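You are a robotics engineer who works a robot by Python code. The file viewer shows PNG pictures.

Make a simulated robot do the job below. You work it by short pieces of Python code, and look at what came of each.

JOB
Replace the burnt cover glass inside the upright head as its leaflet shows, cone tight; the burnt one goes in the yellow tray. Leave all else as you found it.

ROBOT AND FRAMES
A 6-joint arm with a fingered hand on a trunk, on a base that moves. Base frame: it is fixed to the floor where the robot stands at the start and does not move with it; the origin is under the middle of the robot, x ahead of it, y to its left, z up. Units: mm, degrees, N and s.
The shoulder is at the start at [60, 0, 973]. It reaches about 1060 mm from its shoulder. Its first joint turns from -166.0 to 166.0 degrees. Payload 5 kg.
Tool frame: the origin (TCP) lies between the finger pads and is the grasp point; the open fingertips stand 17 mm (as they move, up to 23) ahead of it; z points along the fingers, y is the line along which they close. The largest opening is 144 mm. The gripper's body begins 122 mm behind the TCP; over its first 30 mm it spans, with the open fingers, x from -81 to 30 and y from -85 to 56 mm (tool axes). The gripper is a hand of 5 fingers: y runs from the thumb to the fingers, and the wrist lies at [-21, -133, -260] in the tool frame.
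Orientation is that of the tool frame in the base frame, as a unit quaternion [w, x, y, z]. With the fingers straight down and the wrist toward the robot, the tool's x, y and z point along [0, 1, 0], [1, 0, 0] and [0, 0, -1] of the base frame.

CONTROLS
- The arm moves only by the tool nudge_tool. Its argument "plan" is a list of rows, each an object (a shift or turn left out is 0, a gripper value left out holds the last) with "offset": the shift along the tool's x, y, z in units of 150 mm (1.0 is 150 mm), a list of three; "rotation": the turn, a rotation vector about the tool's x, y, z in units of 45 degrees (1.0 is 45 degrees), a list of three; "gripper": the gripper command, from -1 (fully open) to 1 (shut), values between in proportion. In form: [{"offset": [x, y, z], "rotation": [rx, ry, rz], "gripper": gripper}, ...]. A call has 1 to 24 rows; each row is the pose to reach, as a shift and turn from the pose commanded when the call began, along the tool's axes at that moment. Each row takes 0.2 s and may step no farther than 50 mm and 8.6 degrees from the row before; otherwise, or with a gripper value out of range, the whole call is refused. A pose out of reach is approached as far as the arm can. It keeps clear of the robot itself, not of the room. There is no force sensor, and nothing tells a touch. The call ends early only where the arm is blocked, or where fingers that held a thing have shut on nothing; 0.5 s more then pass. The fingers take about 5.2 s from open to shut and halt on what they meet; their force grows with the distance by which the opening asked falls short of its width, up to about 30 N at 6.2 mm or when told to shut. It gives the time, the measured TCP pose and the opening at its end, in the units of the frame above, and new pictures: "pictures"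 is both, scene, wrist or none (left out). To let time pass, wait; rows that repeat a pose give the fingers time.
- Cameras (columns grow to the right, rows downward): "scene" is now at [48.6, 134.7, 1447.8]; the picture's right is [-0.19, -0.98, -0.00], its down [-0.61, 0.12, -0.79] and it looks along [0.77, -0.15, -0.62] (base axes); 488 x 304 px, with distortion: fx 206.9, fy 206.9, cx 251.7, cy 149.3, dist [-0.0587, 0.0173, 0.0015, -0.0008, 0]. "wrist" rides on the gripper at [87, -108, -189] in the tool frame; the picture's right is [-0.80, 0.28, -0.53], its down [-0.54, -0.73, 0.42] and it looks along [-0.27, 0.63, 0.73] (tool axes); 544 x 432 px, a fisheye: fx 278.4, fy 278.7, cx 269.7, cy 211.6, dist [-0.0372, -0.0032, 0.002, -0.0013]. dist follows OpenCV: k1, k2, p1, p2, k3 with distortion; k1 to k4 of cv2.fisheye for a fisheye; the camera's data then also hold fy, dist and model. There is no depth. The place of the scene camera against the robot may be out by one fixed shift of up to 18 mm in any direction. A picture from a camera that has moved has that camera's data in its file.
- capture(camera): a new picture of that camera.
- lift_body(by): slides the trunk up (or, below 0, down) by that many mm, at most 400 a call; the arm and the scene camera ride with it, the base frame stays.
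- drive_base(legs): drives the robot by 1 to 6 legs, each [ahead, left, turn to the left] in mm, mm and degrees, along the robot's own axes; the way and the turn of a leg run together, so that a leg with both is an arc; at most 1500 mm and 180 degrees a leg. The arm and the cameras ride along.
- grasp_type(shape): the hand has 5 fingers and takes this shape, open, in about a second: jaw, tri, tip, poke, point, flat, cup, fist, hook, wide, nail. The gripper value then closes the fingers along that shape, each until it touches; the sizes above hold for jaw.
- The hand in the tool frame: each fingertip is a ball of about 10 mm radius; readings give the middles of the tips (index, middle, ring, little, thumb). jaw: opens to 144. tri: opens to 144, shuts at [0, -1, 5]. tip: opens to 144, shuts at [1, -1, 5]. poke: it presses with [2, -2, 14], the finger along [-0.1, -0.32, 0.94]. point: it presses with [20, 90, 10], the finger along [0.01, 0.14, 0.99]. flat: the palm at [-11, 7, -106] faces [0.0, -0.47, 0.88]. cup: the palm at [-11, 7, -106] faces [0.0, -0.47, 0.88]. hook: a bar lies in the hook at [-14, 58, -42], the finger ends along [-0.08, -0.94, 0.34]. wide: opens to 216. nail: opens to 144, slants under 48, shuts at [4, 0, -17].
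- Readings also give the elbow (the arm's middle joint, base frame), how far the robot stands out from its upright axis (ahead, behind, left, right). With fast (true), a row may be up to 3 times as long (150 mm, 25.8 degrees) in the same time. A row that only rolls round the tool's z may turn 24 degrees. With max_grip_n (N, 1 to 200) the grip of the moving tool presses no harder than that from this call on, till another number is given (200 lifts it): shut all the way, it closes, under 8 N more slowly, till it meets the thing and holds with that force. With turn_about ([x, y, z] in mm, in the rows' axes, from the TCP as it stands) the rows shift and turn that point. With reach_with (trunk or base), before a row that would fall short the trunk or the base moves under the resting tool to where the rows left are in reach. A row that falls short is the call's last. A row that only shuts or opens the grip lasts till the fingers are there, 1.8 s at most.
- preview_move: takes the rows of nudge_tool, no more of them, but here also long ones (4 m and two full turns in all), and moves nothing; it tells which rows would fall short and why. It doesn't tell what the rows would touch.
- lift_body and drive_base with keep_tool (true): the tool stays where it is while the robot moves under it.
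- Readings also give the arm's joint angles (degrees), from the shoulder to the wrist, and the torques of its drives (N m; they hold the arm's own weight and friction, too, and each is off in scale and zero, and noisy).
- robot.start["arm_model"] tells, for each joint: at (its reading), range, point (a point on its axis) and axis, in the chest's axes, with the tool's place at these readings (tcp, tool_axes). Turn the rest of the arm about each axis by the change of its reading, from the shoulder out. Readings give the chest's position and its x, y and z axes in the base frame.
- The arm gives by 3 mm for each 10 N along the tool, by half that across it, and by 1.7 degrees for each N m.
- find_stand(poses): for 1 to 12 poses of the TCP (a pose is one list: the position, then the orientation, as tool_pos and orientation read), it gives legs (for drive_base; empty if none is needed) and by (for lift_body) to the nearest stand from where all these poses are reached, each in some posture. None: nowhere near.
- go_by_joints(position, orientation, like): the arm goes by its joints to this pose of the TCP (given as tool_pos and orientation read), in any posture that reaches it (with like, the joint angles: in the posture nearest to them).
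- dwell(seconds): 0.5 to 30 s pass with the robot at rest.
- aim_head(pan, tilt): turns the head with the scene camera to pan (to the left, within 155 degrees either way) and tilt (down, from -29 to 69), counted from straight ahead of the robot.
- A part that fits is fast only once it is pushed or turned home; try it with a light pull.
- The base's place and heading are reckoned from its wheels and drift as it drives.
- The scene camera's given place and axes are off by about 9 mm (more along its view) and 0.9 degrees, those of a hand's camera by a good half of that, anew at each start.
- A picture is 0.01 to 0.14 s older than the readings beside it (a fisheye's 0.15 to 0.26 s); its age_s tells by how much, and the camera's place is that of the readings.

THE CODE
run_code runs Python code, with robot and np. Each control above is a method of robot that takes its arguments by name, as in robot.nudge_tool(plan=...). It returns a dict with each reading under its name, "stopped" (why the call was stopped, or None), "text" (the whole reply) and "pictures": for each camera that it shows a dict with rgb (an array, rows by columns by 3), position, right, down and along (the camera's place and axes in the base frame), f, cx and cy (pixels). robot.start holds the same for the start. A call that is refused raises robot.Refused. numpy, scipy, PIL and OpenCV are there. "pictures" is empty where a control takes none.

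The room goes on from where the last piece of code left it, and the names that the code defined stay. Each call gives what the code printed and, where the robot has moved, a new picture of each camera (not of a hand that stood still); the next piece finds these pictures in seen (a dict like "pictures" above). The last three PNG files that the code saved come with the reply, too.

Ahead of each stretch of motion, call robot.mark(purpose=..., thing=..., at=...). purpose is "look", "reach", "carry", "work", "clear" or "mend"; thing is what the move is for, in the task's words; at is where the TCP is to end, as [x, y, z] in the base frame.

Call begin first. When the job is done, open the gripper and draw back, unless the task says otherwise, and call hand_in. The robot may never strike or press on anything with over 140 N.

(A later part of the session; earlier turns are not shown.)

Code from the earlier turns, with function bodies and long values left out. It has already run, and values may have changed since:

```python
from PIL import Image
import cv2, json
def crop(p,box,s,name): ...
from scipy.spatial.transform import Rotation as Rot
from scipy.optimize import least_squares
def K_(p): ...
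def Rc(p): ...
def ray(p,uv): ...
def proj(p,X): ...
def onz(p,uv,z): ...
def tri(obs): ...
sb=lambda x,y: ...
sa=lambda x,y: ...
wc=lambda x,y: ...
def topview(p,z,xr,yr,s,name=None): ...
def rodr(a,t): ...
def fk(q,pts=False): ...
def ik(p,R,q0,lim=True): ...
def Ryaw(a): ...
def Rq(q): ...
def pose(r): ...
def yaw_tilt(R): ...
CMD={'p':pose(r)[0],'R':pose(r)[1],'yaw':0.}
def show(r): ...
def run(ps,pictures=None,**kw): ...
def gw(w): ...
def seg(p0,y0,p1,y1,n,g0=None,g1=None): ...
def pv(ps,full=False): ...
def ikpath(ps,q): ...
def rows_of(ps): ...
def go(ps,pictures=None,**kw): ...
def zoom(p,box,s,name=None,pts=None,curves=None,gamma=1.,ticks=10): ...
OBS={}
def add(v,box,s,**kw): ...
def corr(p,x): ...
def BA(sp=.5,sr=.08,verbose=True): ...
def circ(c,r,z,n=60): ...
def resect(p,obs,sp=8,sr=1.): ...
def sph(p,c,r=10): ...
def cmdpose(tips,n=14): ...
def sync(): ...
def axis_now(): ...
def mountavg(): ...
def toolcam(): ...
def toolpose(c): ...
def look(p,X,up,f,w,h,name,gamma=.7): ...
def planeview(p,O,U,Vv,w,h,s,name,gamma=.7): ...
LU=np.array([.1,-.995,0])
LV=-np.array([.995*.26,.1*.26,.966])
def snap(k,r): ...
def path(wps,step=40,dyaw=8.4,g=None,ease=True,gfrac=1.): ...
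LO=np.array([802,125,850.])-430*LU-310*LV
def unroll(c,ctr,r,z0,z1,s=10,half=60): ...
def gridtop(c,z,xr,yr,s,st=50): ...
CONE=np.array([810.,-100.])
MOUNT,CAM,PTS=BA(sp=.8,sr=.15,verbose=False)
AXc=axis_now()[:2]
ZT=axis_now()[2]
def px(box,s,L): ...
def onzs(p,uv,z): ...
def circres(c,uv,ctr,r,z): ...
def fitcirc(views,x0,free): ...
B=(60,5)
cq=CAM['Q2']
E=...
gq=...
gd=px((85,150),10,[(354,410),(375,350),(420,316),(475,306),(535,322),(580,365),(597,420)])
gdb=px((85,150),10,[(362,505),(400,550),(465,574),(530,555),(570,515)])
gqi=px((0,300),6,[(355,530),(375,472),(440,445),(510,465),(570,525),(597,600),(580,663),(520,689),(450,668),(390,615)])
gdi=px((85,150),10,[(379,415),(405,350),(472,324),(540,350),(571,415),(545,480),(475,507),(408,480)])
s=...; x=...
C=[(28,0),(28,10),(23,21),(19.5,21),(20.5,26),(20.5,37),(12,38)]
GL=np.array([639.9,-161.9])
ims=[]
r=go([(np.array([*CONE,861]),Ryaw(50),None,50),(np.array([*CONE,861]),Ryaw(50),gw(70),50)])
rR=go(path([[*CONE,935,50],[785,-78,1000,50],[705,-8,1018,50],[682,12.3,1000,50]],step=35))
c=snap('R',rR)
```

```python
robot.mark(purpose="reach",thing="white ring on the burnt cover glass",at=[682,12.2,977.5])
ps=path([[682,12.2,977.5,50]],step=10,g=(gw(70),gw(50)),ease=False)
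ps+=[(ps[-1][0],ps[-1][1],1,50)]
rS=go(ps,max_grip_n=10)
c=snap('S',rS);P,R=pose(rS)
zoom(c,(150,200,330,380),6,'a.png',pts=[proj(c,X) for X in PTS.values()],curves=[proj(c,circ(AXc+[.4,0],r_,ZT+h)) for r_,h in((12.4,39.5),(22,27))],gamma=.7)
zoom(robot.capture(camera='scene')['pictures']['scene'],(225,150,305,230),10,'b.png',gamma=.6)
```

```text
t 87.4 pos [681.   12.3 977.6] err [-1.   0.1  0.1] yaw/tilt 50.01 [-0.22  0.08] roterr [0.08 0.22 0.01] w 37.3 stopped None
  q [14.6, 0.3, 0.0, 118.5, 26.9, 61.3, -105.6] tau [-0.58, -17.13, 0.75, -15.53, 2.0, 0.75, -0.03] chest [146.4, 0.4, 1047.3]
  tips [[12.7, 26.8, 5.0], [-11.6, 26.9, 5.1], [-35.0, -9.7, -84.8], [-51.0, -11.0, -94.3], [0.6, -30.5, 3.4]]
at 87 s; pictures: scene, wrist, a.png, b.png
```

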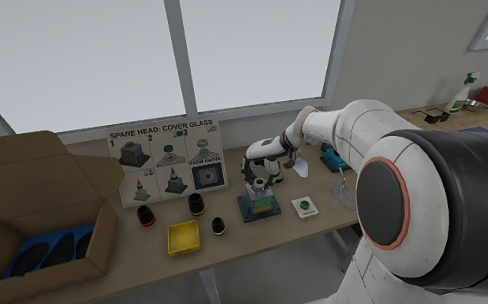

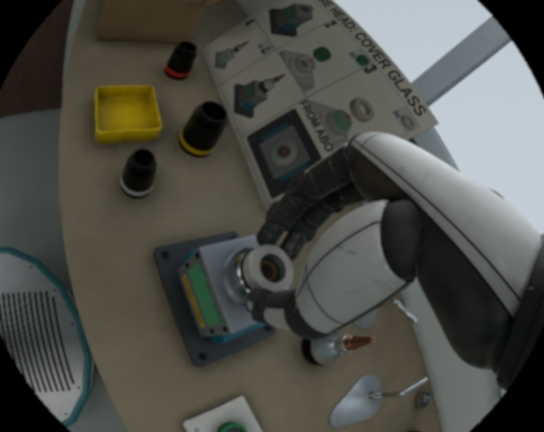

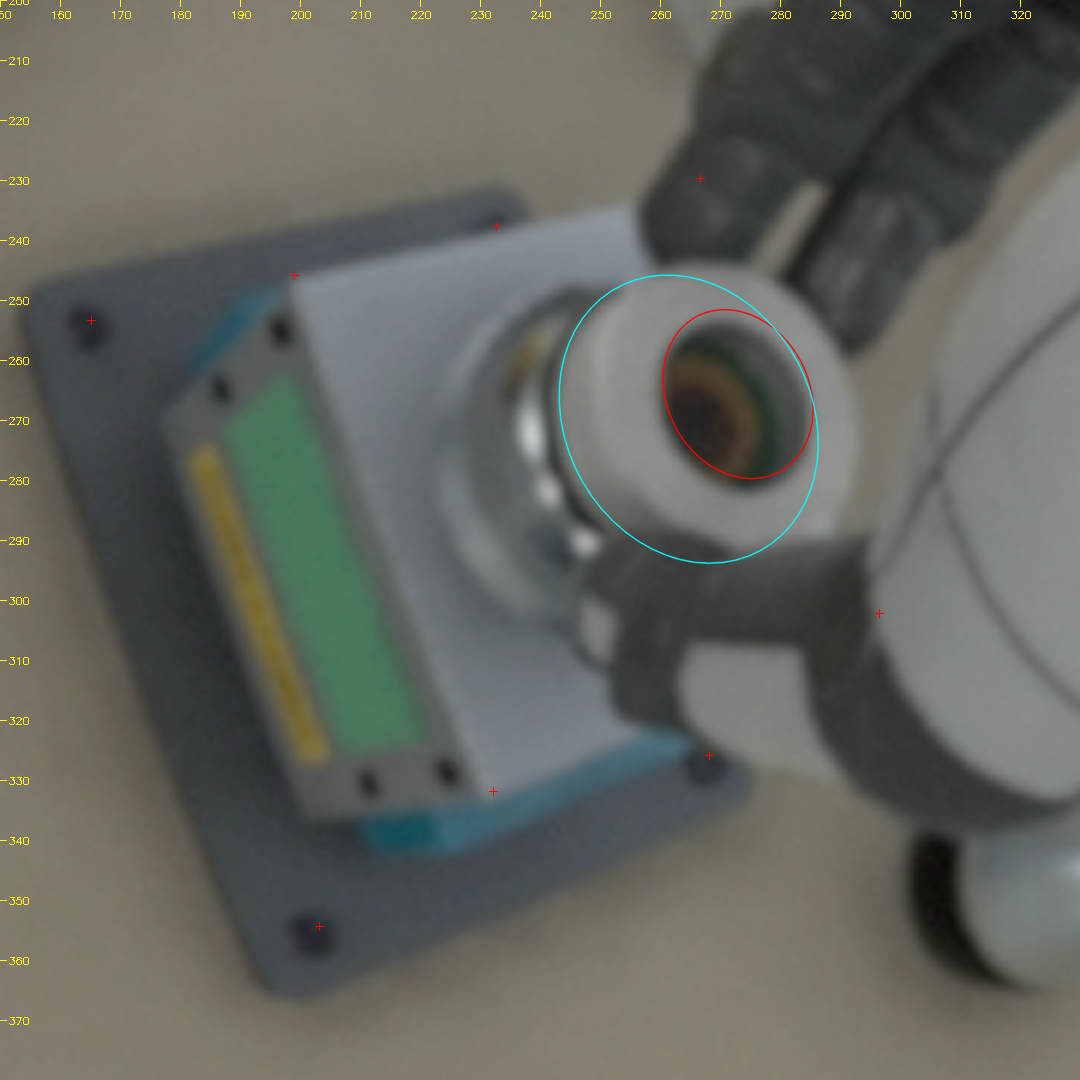

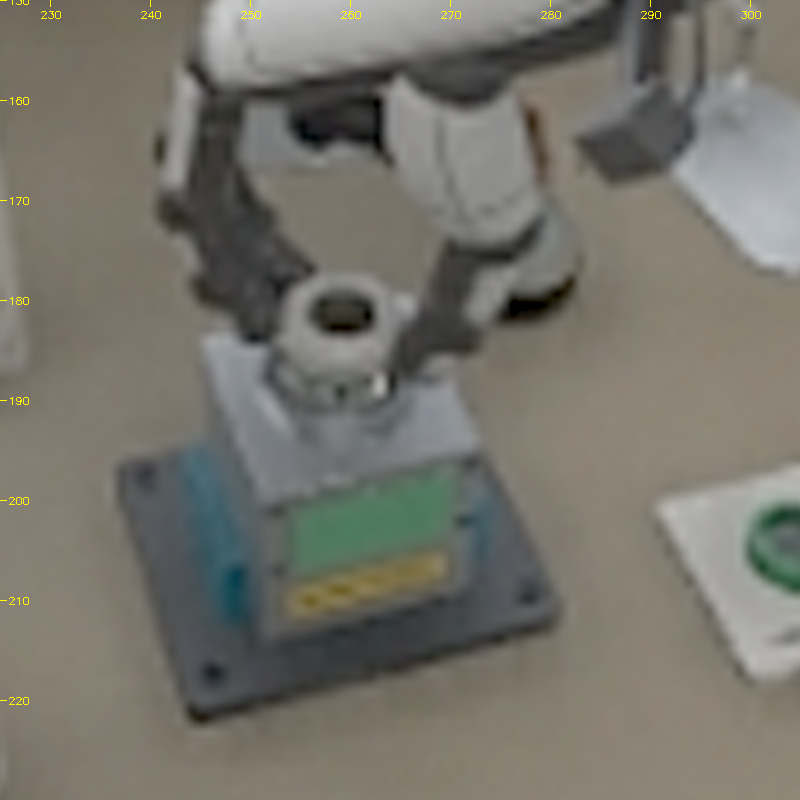

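```python
add('S',(150,200),6,hFL=(88,329),hFR=(312,936),hBR=(705,767),tFL=(291,280),tFR=(488,799))
RING=np.array([725.,-222.])
robot.mark(purpose="carry",thing="white ring (lay it aside)",at=[*RING,855])
ps=[(np.array([682,12.2,z]),Ryaw(50),None,50) for z in(979.5,983,988,995,1003,1009,1010)]
rT=go(ps)
c=snap('T',rT)
zoom(c,(150,200,330,380),6,'a.png',pts=[proj(c,X) for X in PTS.values()],gamma=.7)
zoom(robot.capture(camera='scene')['pictures']['scene'],(225,150,305,230),10,'b.png',gamma=.6)
```

```text
t 89.1 pos [ 682.6   11.7 1009.7] err [ 0.6 -0.5 -0.3] yaw/tilt 50.01 [-0.22  0.08] roterr [0.08 0.22 0.01] w 36.5 stopped None
  q [14.7, -1.5, 0.0, 115.6, 23.4, 65.4, -103.1] tau [-0.47, -16.2, 0.63, -16.14, 1.99, 0.72, 0.03] chest [146.4, 0.4, 1047.3]
  tips [[11.8, 27.4, 6.3], [-11.6, 26.9, 5.1], [-35.9, -5.7, -93.3], [-53.3, -8.2, -101.1], [0.6, -30.5, 3.4]]
at 89 s; pictures: scene, wrist, a.png, b.png
```

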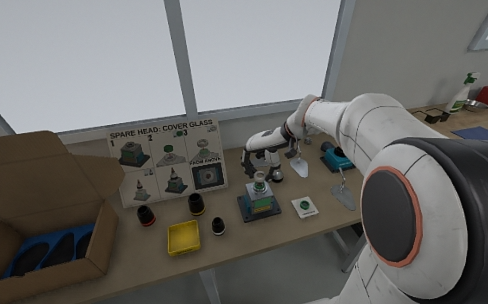

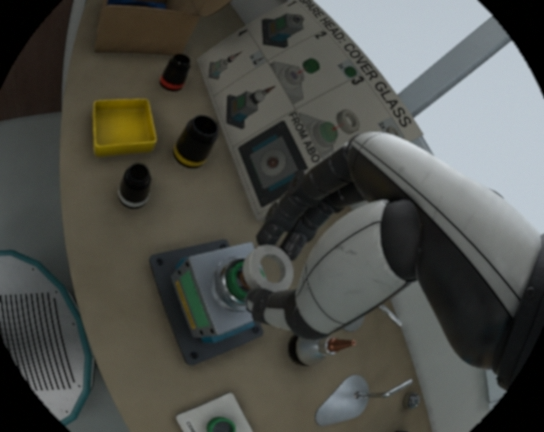

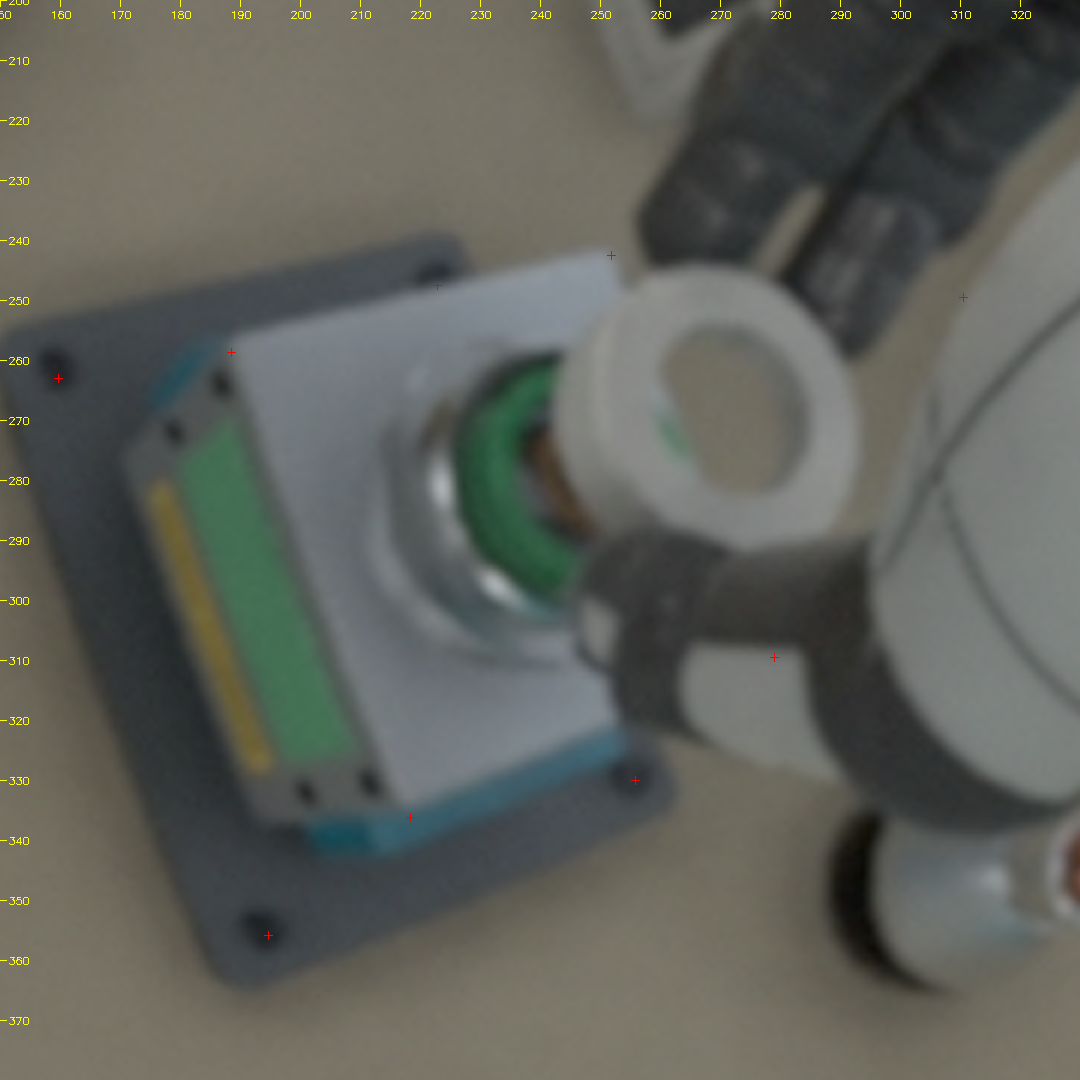

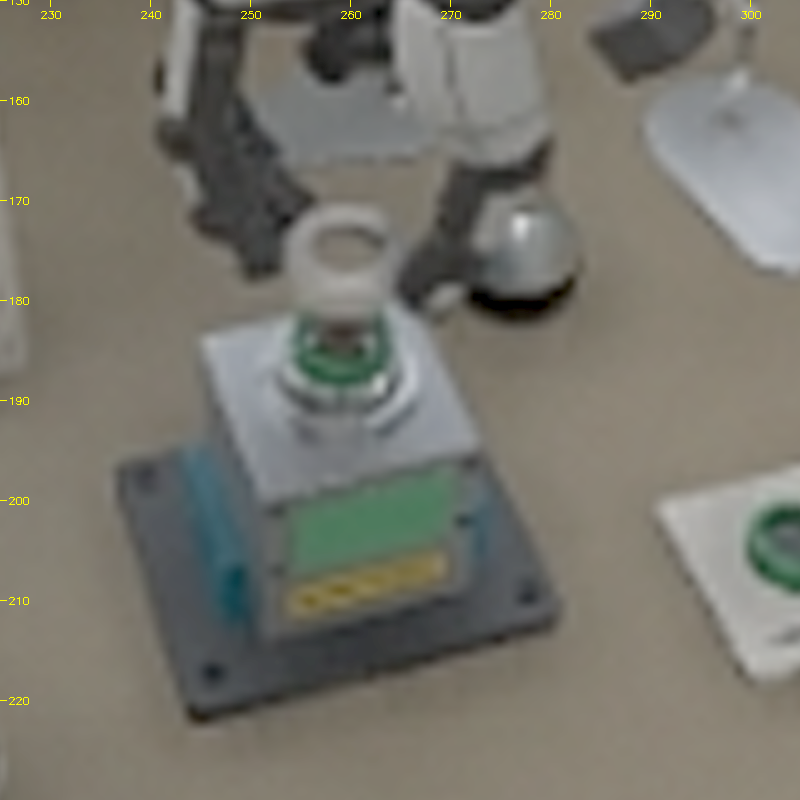

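```python
add('T',(150,200),6,hFL=(56,370),hFR=(262,930),hBR=(630,777),tFL=(225,337),tFR=(398,812),tBL=(610,245))
robot.mark(purpose="carry",thing="white ring (lay it aside)",at=[*RING,855])
ps=path([[712,-185,985,50],[*RING,910,50],[*RING,872,50]],step=35,ease=False)
ps+=[(np.array([*RING,z]),Ryaw(50),None,50) for z in(862,857,855,854.5)]
rU=go(ps)
c=snap('U',rU);print(toolpose(c)[0])
zoom(c,(90,150,330,350),5,'a.png',pts=[proj(c,X) for X in PTS.values()],gamma=.7)
zoom(robot.capture(camera='scene')['pictures']['scene'],(225,150,345,230),10,'b.png',gamma=.6)
```

```text
t 92.0 pos [ 724.7 -221.8  858.1] err [-0.3  0.2  3.6] yaw/tilt 50.01 [-0.22  0.08] roterr [0.08 0.22 0.01] w 36.5 stopped None
  q [37.1, 30.3, 0.0, 96.7, 24.8, 70.1, -131.5] tau [-0.26, -24.94, 0.56, -11.44, 1.33, 0.96, -0.11] chest [146.9, -0.5, 1048.5]
  tips [[11.8, 27.4, 6.3], [-11.6, 26.9, 5.1], [-35.9, -5.7, -93.3], [-53.3, -8.2, -101.1], [0.6, -30.5, 3.4]]
[ 726.4  -222.63  858.81]
at 92 s; pictures: scene, wrist, a.png, b.png
```

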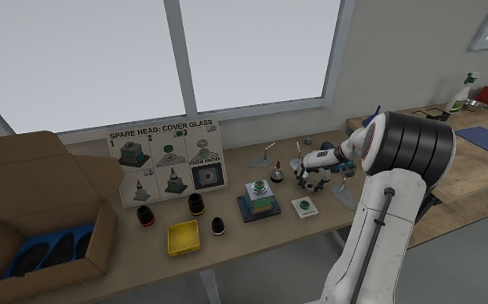

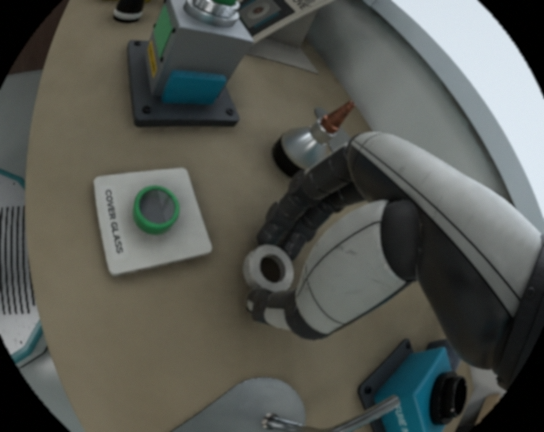

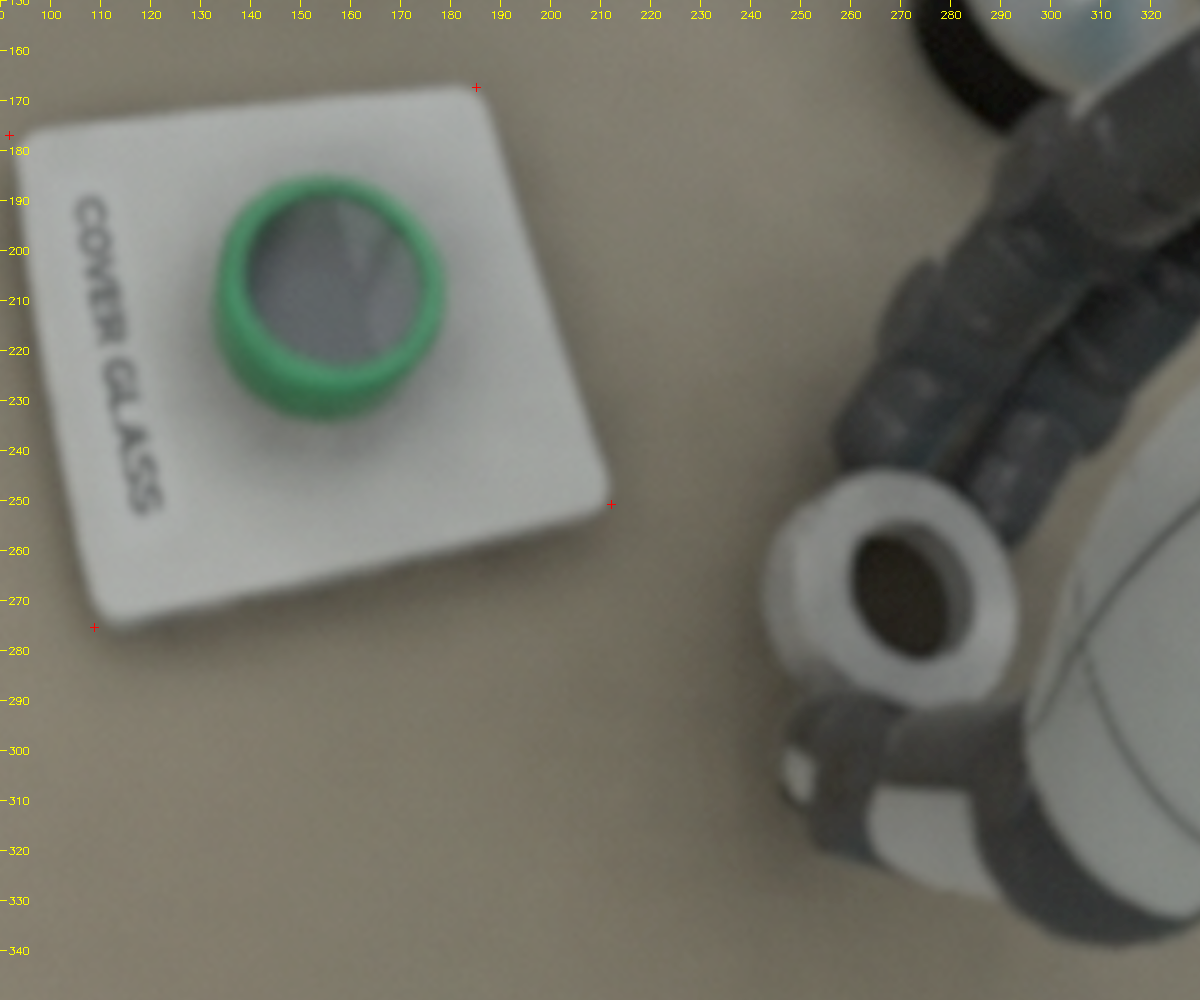

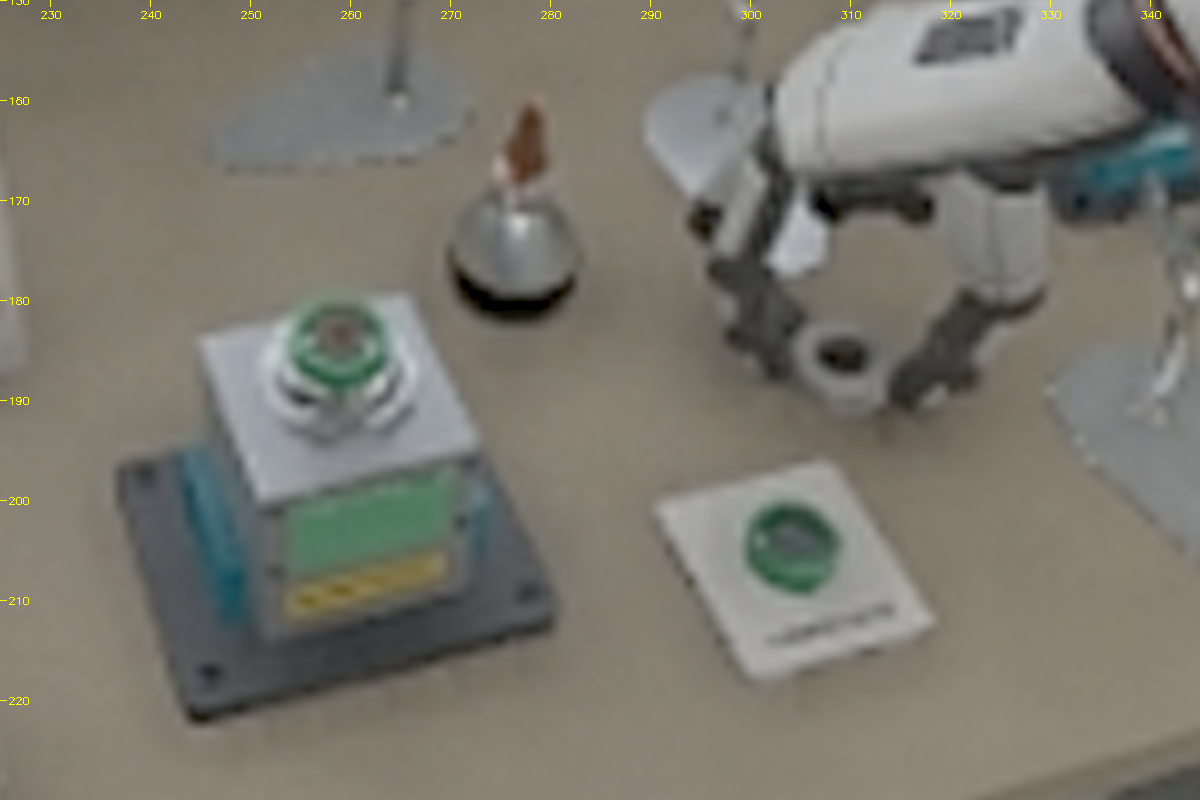

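```python
add('U',(90,150),5,pFL=(12,131),pBL=(480,83),pBR=(620,508),pFR=(95,632))
robot.mark(purpose="clear",thing="white ring",at=[*RING,900])
r=go([(np.array([*RING,858.5]),Ryaw(50),None,50),(np.array([*RING,858.5]),Ryaw(50),gw(54),50)])
c=snap('U2',r)
robot.mark(purpose="reach",thing="burnt cover glass",at=[682,12.2,975])
rV=go(path([[*RING,890,50],[712,-140,965,50]],step=30))
c=snap('V',rV)
u=proj(c,[*AXc,ZT]);print(u)
zoom(c,(120,20,290,180),7,'a.png',pts=[proj(c,X) for X in PTS.values()],gamma=.7)
zoom(c,(100,230,330,380),5,'b.png',pts=[proj(c,X) for X in PTS.values()],gamma=.7)
```

```text
t 93.9 pos [ 724.8 -221.8  858.3] err [-0.2  0.2 -0.2] yaw/tilt 50.01 [-0.22  0.08] roterr [0.08 0.22 0.01] w 52.8 stopped None
  q [37.1, 30.1, 0.0, 96.9, 24.7, 70.3, -131.6] tau [-0.64, -26.92, 0.63, -13.32, 1.98, 1.53, -0.02] chest [147.1, -0.6, 1048.4]
  tips [[11.8, 37.0, 6.0], [-12.0, 36.6, 6.6], [-35.6, -10.8, -79.6], [-51.4, -12.3, -87.7], [-0.2, -37.7, 3.6]]
t 95.8 pos [ 711.5 -139.6  965.6] err [-0.5  0.4  0.6] yaw/tilt 50.01 [-0.22  0.08] roterr [0.08 0.22 0.01] w 52.8 stopped None
  q [30.5, 14.1, 0.0, 103.3, 21.2, 74.1, -120.9] tau [-0.22, -21.74, 0.66, -15.02, 2.14, 1.31, -0.06] chest [146.9, -0.3, 1048.4]
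  tips [[11.8, 37.0, 6.0], [-12.0, 36.6, 6.6], [-34.9, -9.8, -79.0], [-50.3, -12.2, -86.9], [-0.2, -37.7, 3.6]]
[191.81 139.06]
at 96 s; pictures: scene, wrist, a.png, b.png
```

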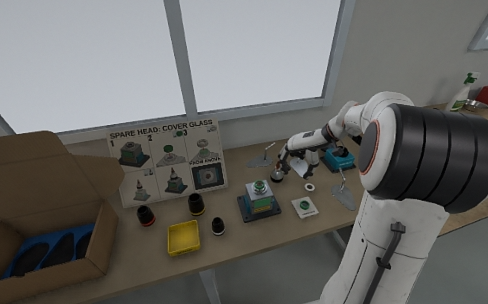

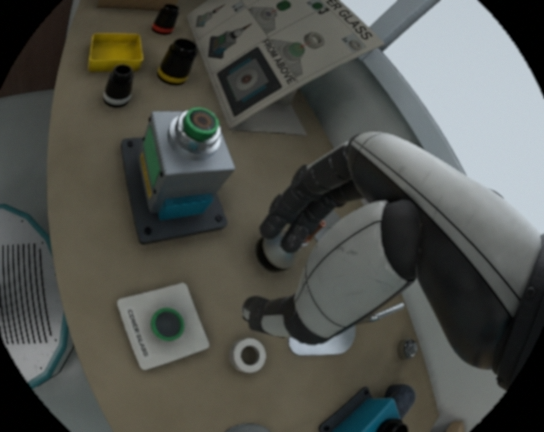

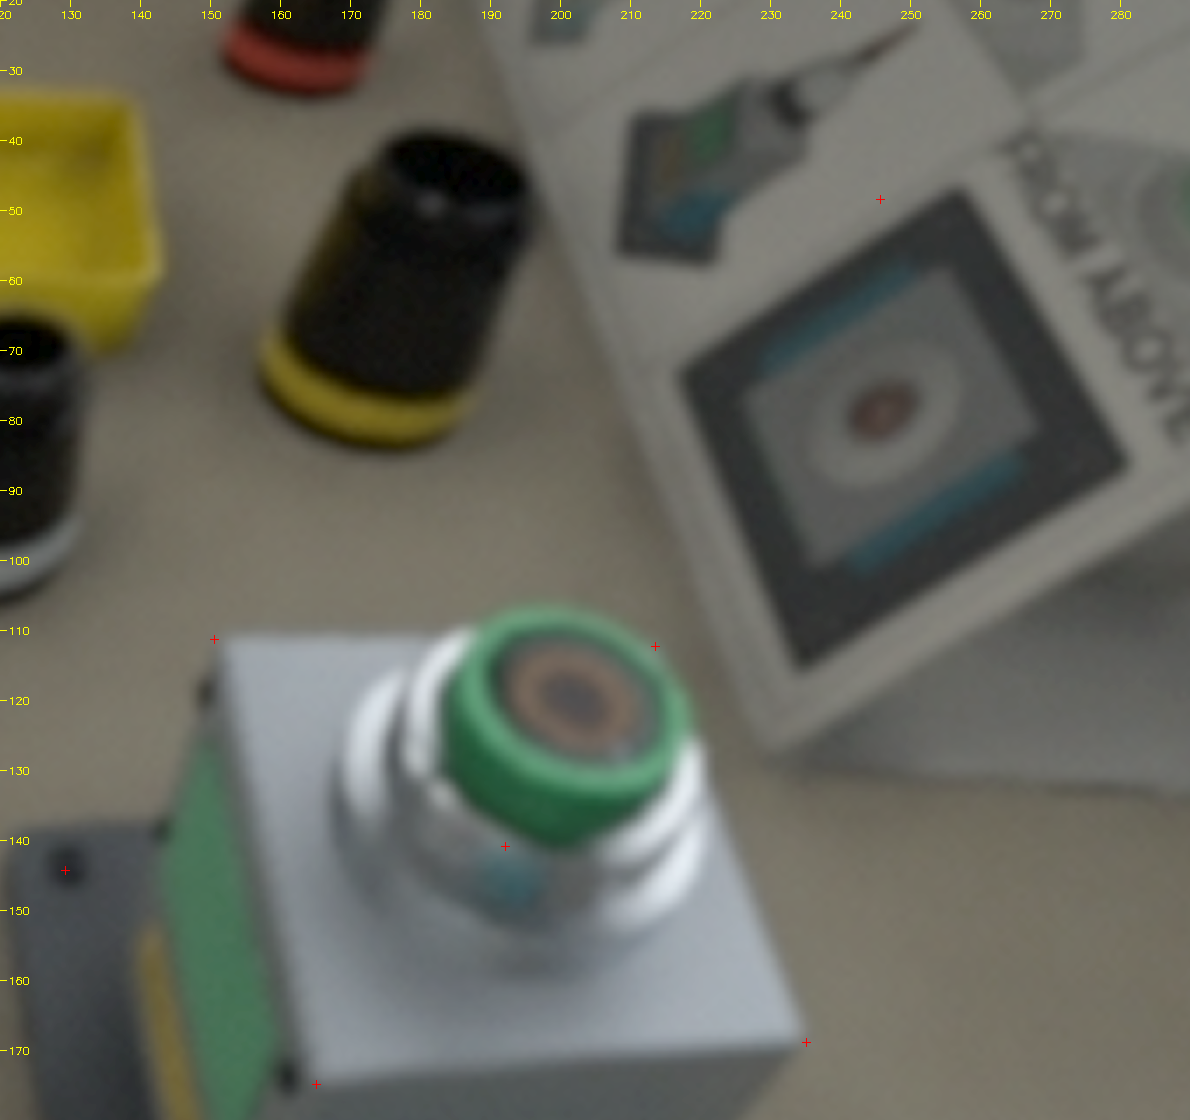

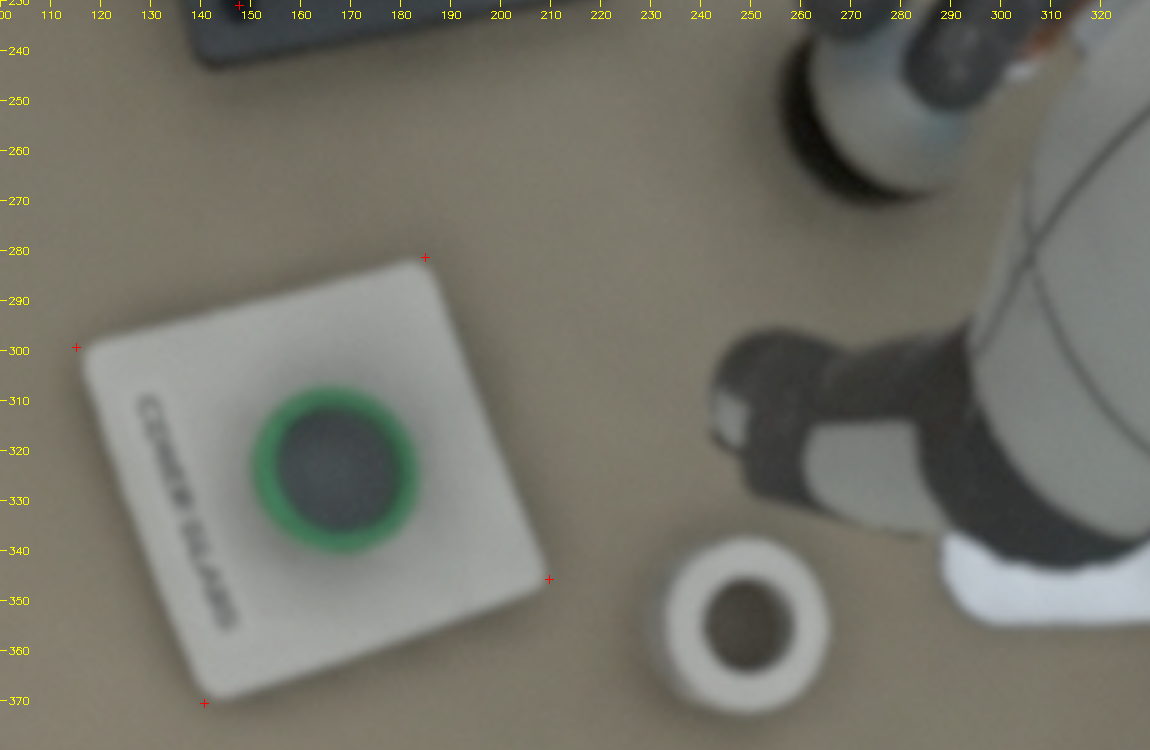

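```python
add('V',(120,20),7,hFL=(67,866),tFL=(220,637),tFR=(316,1084),tBR=(806,1038))
add('V',(100,230),5,pFL=(77,347),pBL=(427,255),pBR=(551,585),pFR=(211,704))
MOUNT,CAM,PTS=BA(sp=.8,sr=.15,verbose=False);print(MOUNT,axis_now(),PTS['pBL'],PTS['hFL'])
AXc=axis_now()[:2];ZT=axis_now()[2]
for k in 'STUV':print(k,toolpose(CAM[k])[0],yaw_tilt(toolpose(CAM[k])[1]))
cv_=CAM['V']
oi=px((120,20),7,[(484,682),(505,646),(555,630),(610,645),(655,683),(671,728),(650,760),(603,768),(550,755),(505,723)])
print('old inner',fitcirc([(cv_,oi)],[*AXc,13.7,ZT+30],[0,2,3])[0]-[*AXc,0,ZT])
oo=px((120,20),7,[(456,665),(485,622),(545,603),(620,620),(675,668),(694,725)])
print('old outer',fitcirc([(cv_,oo)],[*AXc,17.7,ZT+30],[0,2,3])[0]-[*AXc,0,ZT])
gu=px((90,150),5,[(245,275),(268,218),(330,196),(390,220),(425,285),(405,345),(345,370),(280,342)])
gv=px((100,230),5,[(276,465),(293,423),(335,406),(383,426),(403,475),(385,518),(343,535),(296,514)])
x,s=fitcirc([(CAM['Q2'],gqi),(CAM['D'],gdi),(CAM['U'],gu),(cv_,gv)],[640,-162,14,865],[0,1,2,3]);print('new inner',x,s);GL=x[:2];GZ=x[3]
gub=px((90,150),5,[(213,320),(228,372),(270,408),(330,423),(385,405)])
print('new bottom',fitcirc([(CAM['U'],gub)],[*GL,17.7,850],[3]))
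rv=px((100,230),5,[(665,625),(688,565),(748,537),(805,562),(831,625),(807,686),(750,714),(690,688)])
rh=px((100,230),5,[(702,625),(715,592),(748,578),(782,592),(795,625),(782,660),(749,674),(716,660)])
print('ring',fitcirc([(cv_,rv)],[725,-222,21,856],[0,1,2]),fitcirc([(cv_,rh)],[725,-222,12,856],[0,1,2]))
zoom(cv_,(75,20,205,120),7,'a.png',gamma=.7)
zoom(CAM['S'],(80,75,240,205),7,'b.png',gamma=.7)
planeview(CAM['S'],LO+180*LU,LU,LV,300,220,4,'c.png')
```

```text
[ 0.43  1.86 -0.96  0.1  -0.46  0.1 ] [681.45  11.93 939.08] [ 674.66 -118.83  848.54] [627.13  69.29 854.34]
S [681.    11.76 977.89] (np.float64(50.1), array([-0.07,  0.15]))
T [ 682.42   11.7  1008.9 ] (np.float64(50.06), array([-0.17,  0.02]))
U [ 726.15 -221.9   857.18] (np.float64(50.05), array([-0.21,  0.11]))
V [ 712.26 -140.11  966.5 ] (np.float64(49.98), array([-0.24,  0.05]))
old inner [ 0.48  0.   13.81 30.63]
old outer [-0.12  0.   18.1  31.73]
new inner [ 638.79 -163.23   14.    863.06] 0.45
new bottom (array([ 638.79, -163.23,   17.7 ,  850.25]), 0.3)
ring (array([ 723.74, -222.57,   21.97,  856.  ]), 0.15) (array([ 723.48, -222.54,   12.18,  856.  ]), 0.1)
at 96 s; pictures: a.png, b.png, c.png
```

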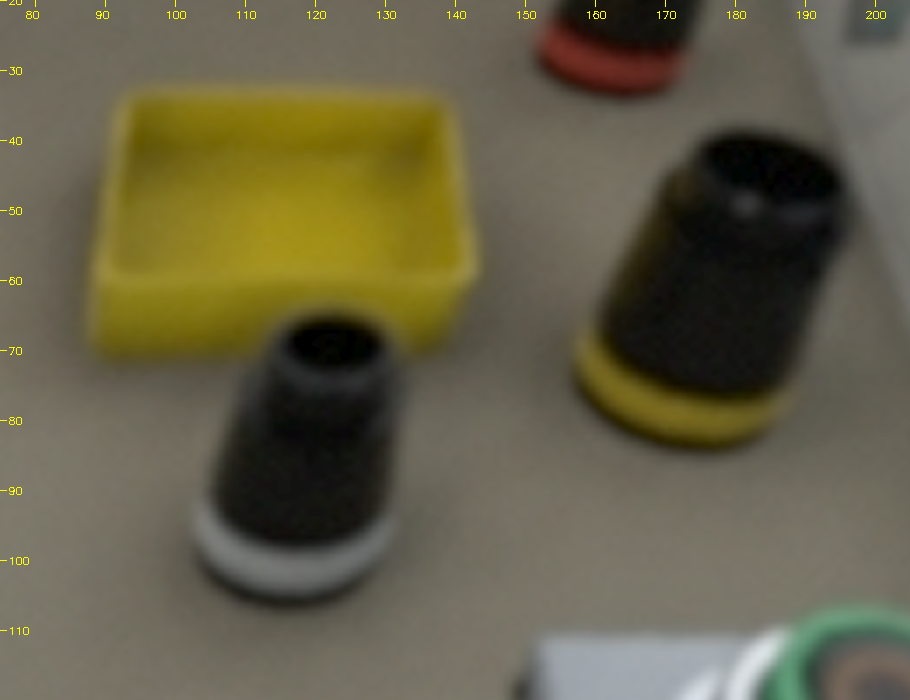

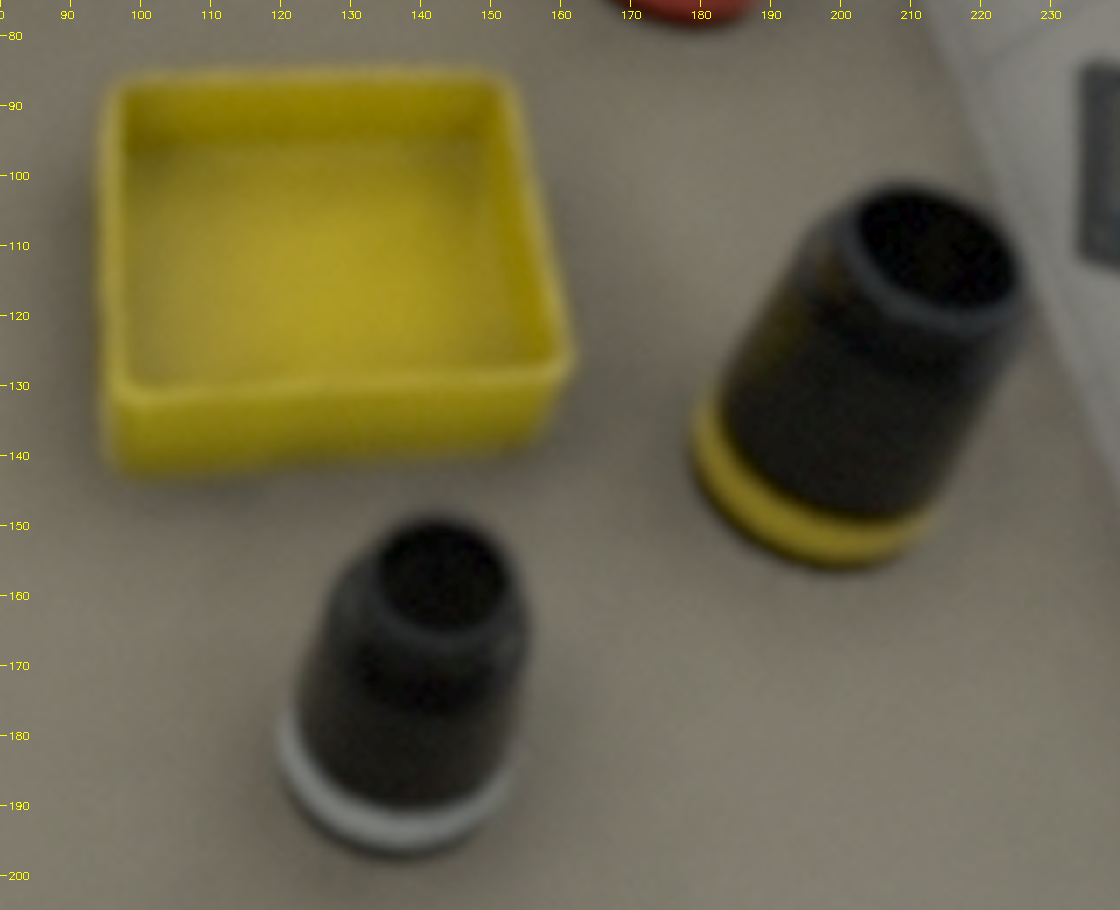

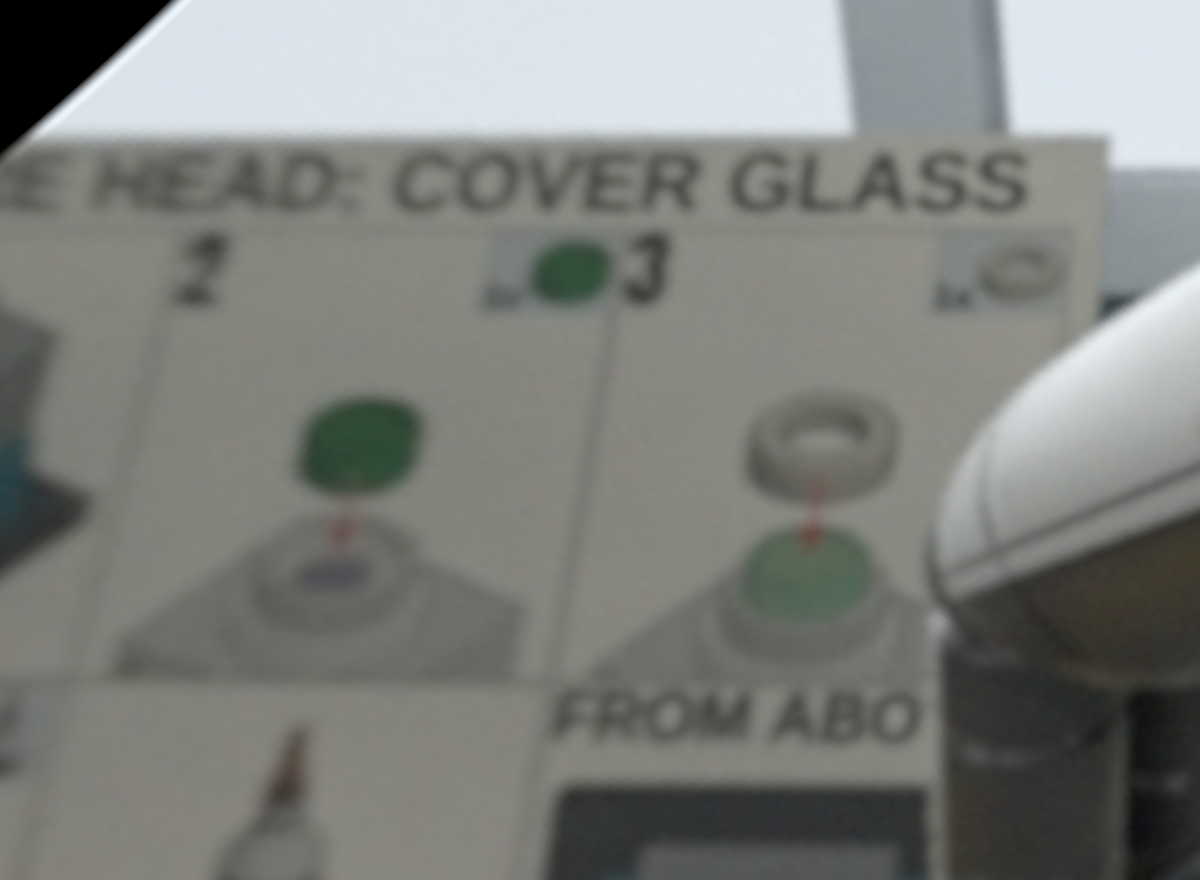

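```python
TR=[tri([(cv_,px((75,20),7,a)),(CAM['S'],px((80,75),7,b))])[0] for a,b in zip([(123,97),(447,99),(472,274),(100,277)],[(114,84),(508,75),(570,371),(120,398)])]
print('tray',np.array(TR),np.mean(TR,0))
print('tray@872',onzs(CAM['S'],px((80,75),7,[(114,84),(508,75),(570,371),(120,398)]),872))
print('white nozzle top',tri([(cv_,px((75,20),7,(335,345))),(CAM['S'],px((80,75),7,(443,575)))]),'yellow nozzle top',tri([(cv_,px((75,20),7,(769,168))),(CAM['S'],px((80,75),7,(935,250)))]))
def Ryt(a,t): return Ryaw(a)@Rot.from_euler('x',t,degrees=True).as_matrix()
def tilted(ps,t0,t1):
    n=len(ps);return [(e[0],Ryt(e[3],t0+(t1-t0)*min(1,(i+1)/max(1,n*.6))),e[2],e[3]) for i,e in enumerate(ps)]
TL=-2.2
sync()
robot.mark(purpose="reach",thing="burnt cover glass",at=[681.8,12.3,973.3])
ps=path([[692,-30,1006,50],[681.8,12.3,998,50]],step=32,ease=False)
ps+=[(np.array([681.8,12.3,z]),None,gw(46),50) for z in(988,979,974.5,973.3)]
rW=go(tilted(ps,0,TL))
c=snap('W',rW);P,R=pose(rW)
zoom(c,(150,200,330,380),6,'a.png',pts=[proj(c,X) for X in PTS.values()],curves=[proj(c,circ(AXc,r_,ZT+h)) for r_,h in((14,31),(23.5,21.5))],gamma=.7)
print(toolpose(c)[0])
```

```text
tray [[537.73 334.46 867.88]
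 [634.47 345.78 868.12]
 [643.5  247.75 871.68]
 [547.84 236.59 872.27]] [590.88 291.15 869.99]
tray@872 [[538.17 329.75 872.  ]
 [633.44 341.14 872.  ]
 [643.   247.26 872.  ]
 [548.16 236.94 872.  ]]
white nozzle top (array([606.63, 175.01, 899.66]), [array([-0.1,  0.1]), array([ 0.2, -0.1])]) yellow nozzle top (array([708.06, 248.59, 915.68]), [array([ 0.1, -0. ]), array([-0.1,  0. ])])
sync d [-0.16 -0.2   0.04] [-0.02  0.03 -0.  ] 0.18
t 98.0 pos [680.9  12.  973.4] err [-0.9 -0.3  0.1] yaw/tilt 49.86 [1.18 1.89] roterr [ 0.21  0.24 -0.13] w 47.4 stopped None
  q [15.7, 0.3, 0.0, 120.1, 30.7, 60.8, -109.1] tau [-0.2, -16.9, 0.76, -15.08, 2.13, 0.82, -0.06] chest [146.9, -0.1, 1047.6]
  tips [[11.7, 33.2, 4.9], [-11.9, 33.3, 5.3], [-34.9, -9.8, -79.0], [-53.0, -11.9, -87.3], [0.8, -34.6, 4.2]]
[680.    13.94 972.89]
at 98 s; pictures: scene, wrist, a.png
```

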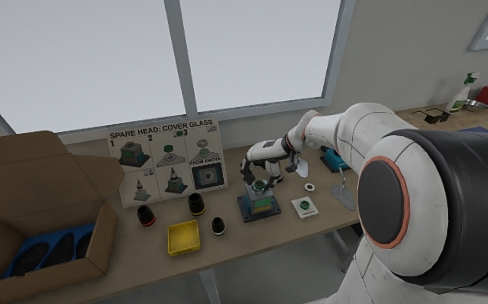

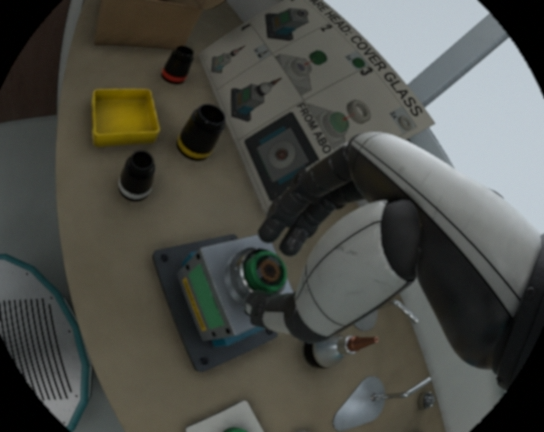

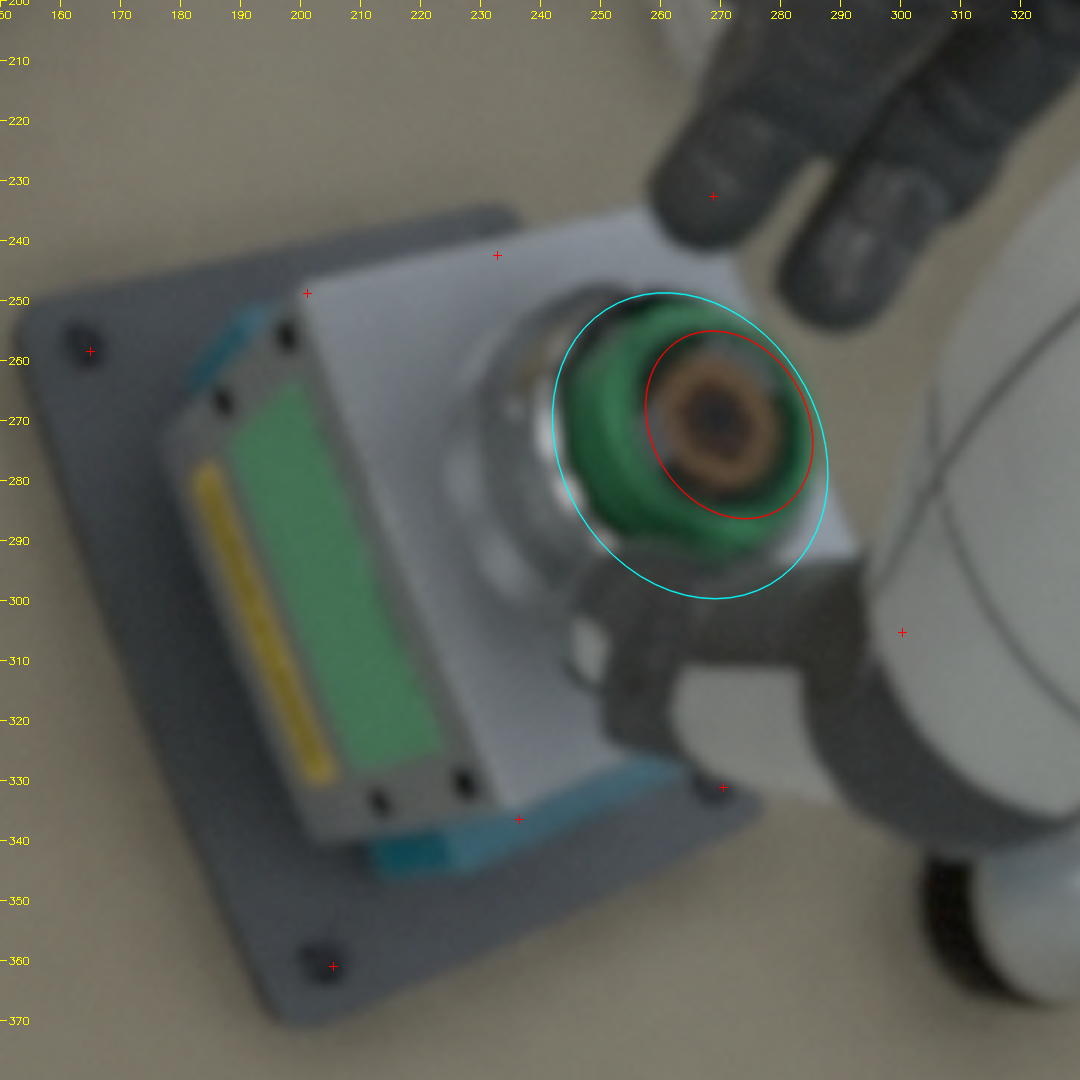

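```python
p=CMD['p'].copy()
rX=go([(p,Ryt(50,TL),1,50)],max_grip_n=9)
c=snap('X',rX)
zoom(c,(150,200,330,380),6,'a.png',gamma=.7)
if 24<rX['width']<34:
    robot.mark(purpose="carry",thing="burnt cover glass",at=[591,289,866])
    rY=go([(p+[0,0,dz],Ryt(50,TL),None,50) for dz in(1.5,4,8,14,21,25,26)])
    c=snap('Y',rY)
    zoom(c,(150,200,330,380),6,'b.png',gamma=.7)
zoom(robot.capture(camera='scene')['pictures']['scene'],(225,150,305,230),10,'c.png',gamma=.6)
```

```text
t 99.9 pos [680.5  12.7 973.7] err [-1.3  0.4  0.4] yaw/tilt 49.86 [1.18 1.89] roterr [ 0.21  0.24 -0.13] w 30.1 stopped None
  q [15.7, 0.2, 0.0, 120.0, 30.7, 60.8, -109.1] tau [-0.01, -16.27, 0.65, -13.93, 1.5, 0.63, -0.07] chest [146.9, 0.0, 1047.7]
  tips [[12.7, 22.0, 5.6], [-12.3, 24.6, 5.7], [-34.9, -10.6, -85.9], [-50.7, -10.1, -93.8], [0.3, -27.3, 4.9]]
t 101.8 pos [680.8  13.  998.9] err [-1.   0.7 -0.4] yaw/tilt 49.86 [1.18 1.89] roterr [ 0.21  0.24 -0.13] w 31.5 stopped None
  q [15.7, -1.2, 0.0, 118.0, 27.8, 63.8, -106.9] tau [-0.92, -16.41, 0.57, -15.9, 2.05, 0.75, 0.02] chest [146.9, -0.1, 1047.6]
  tips [[13.2, 22.5, 5.7], [-11.9, 22.1, 3.5], [-34.9, -6.5, -92.9], [-52.0, -8.4, -99.7], [0.3, -27.3, 4.9]]
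at 102 s; pictures: scene, wrist, a.png, b.png, c.png
```

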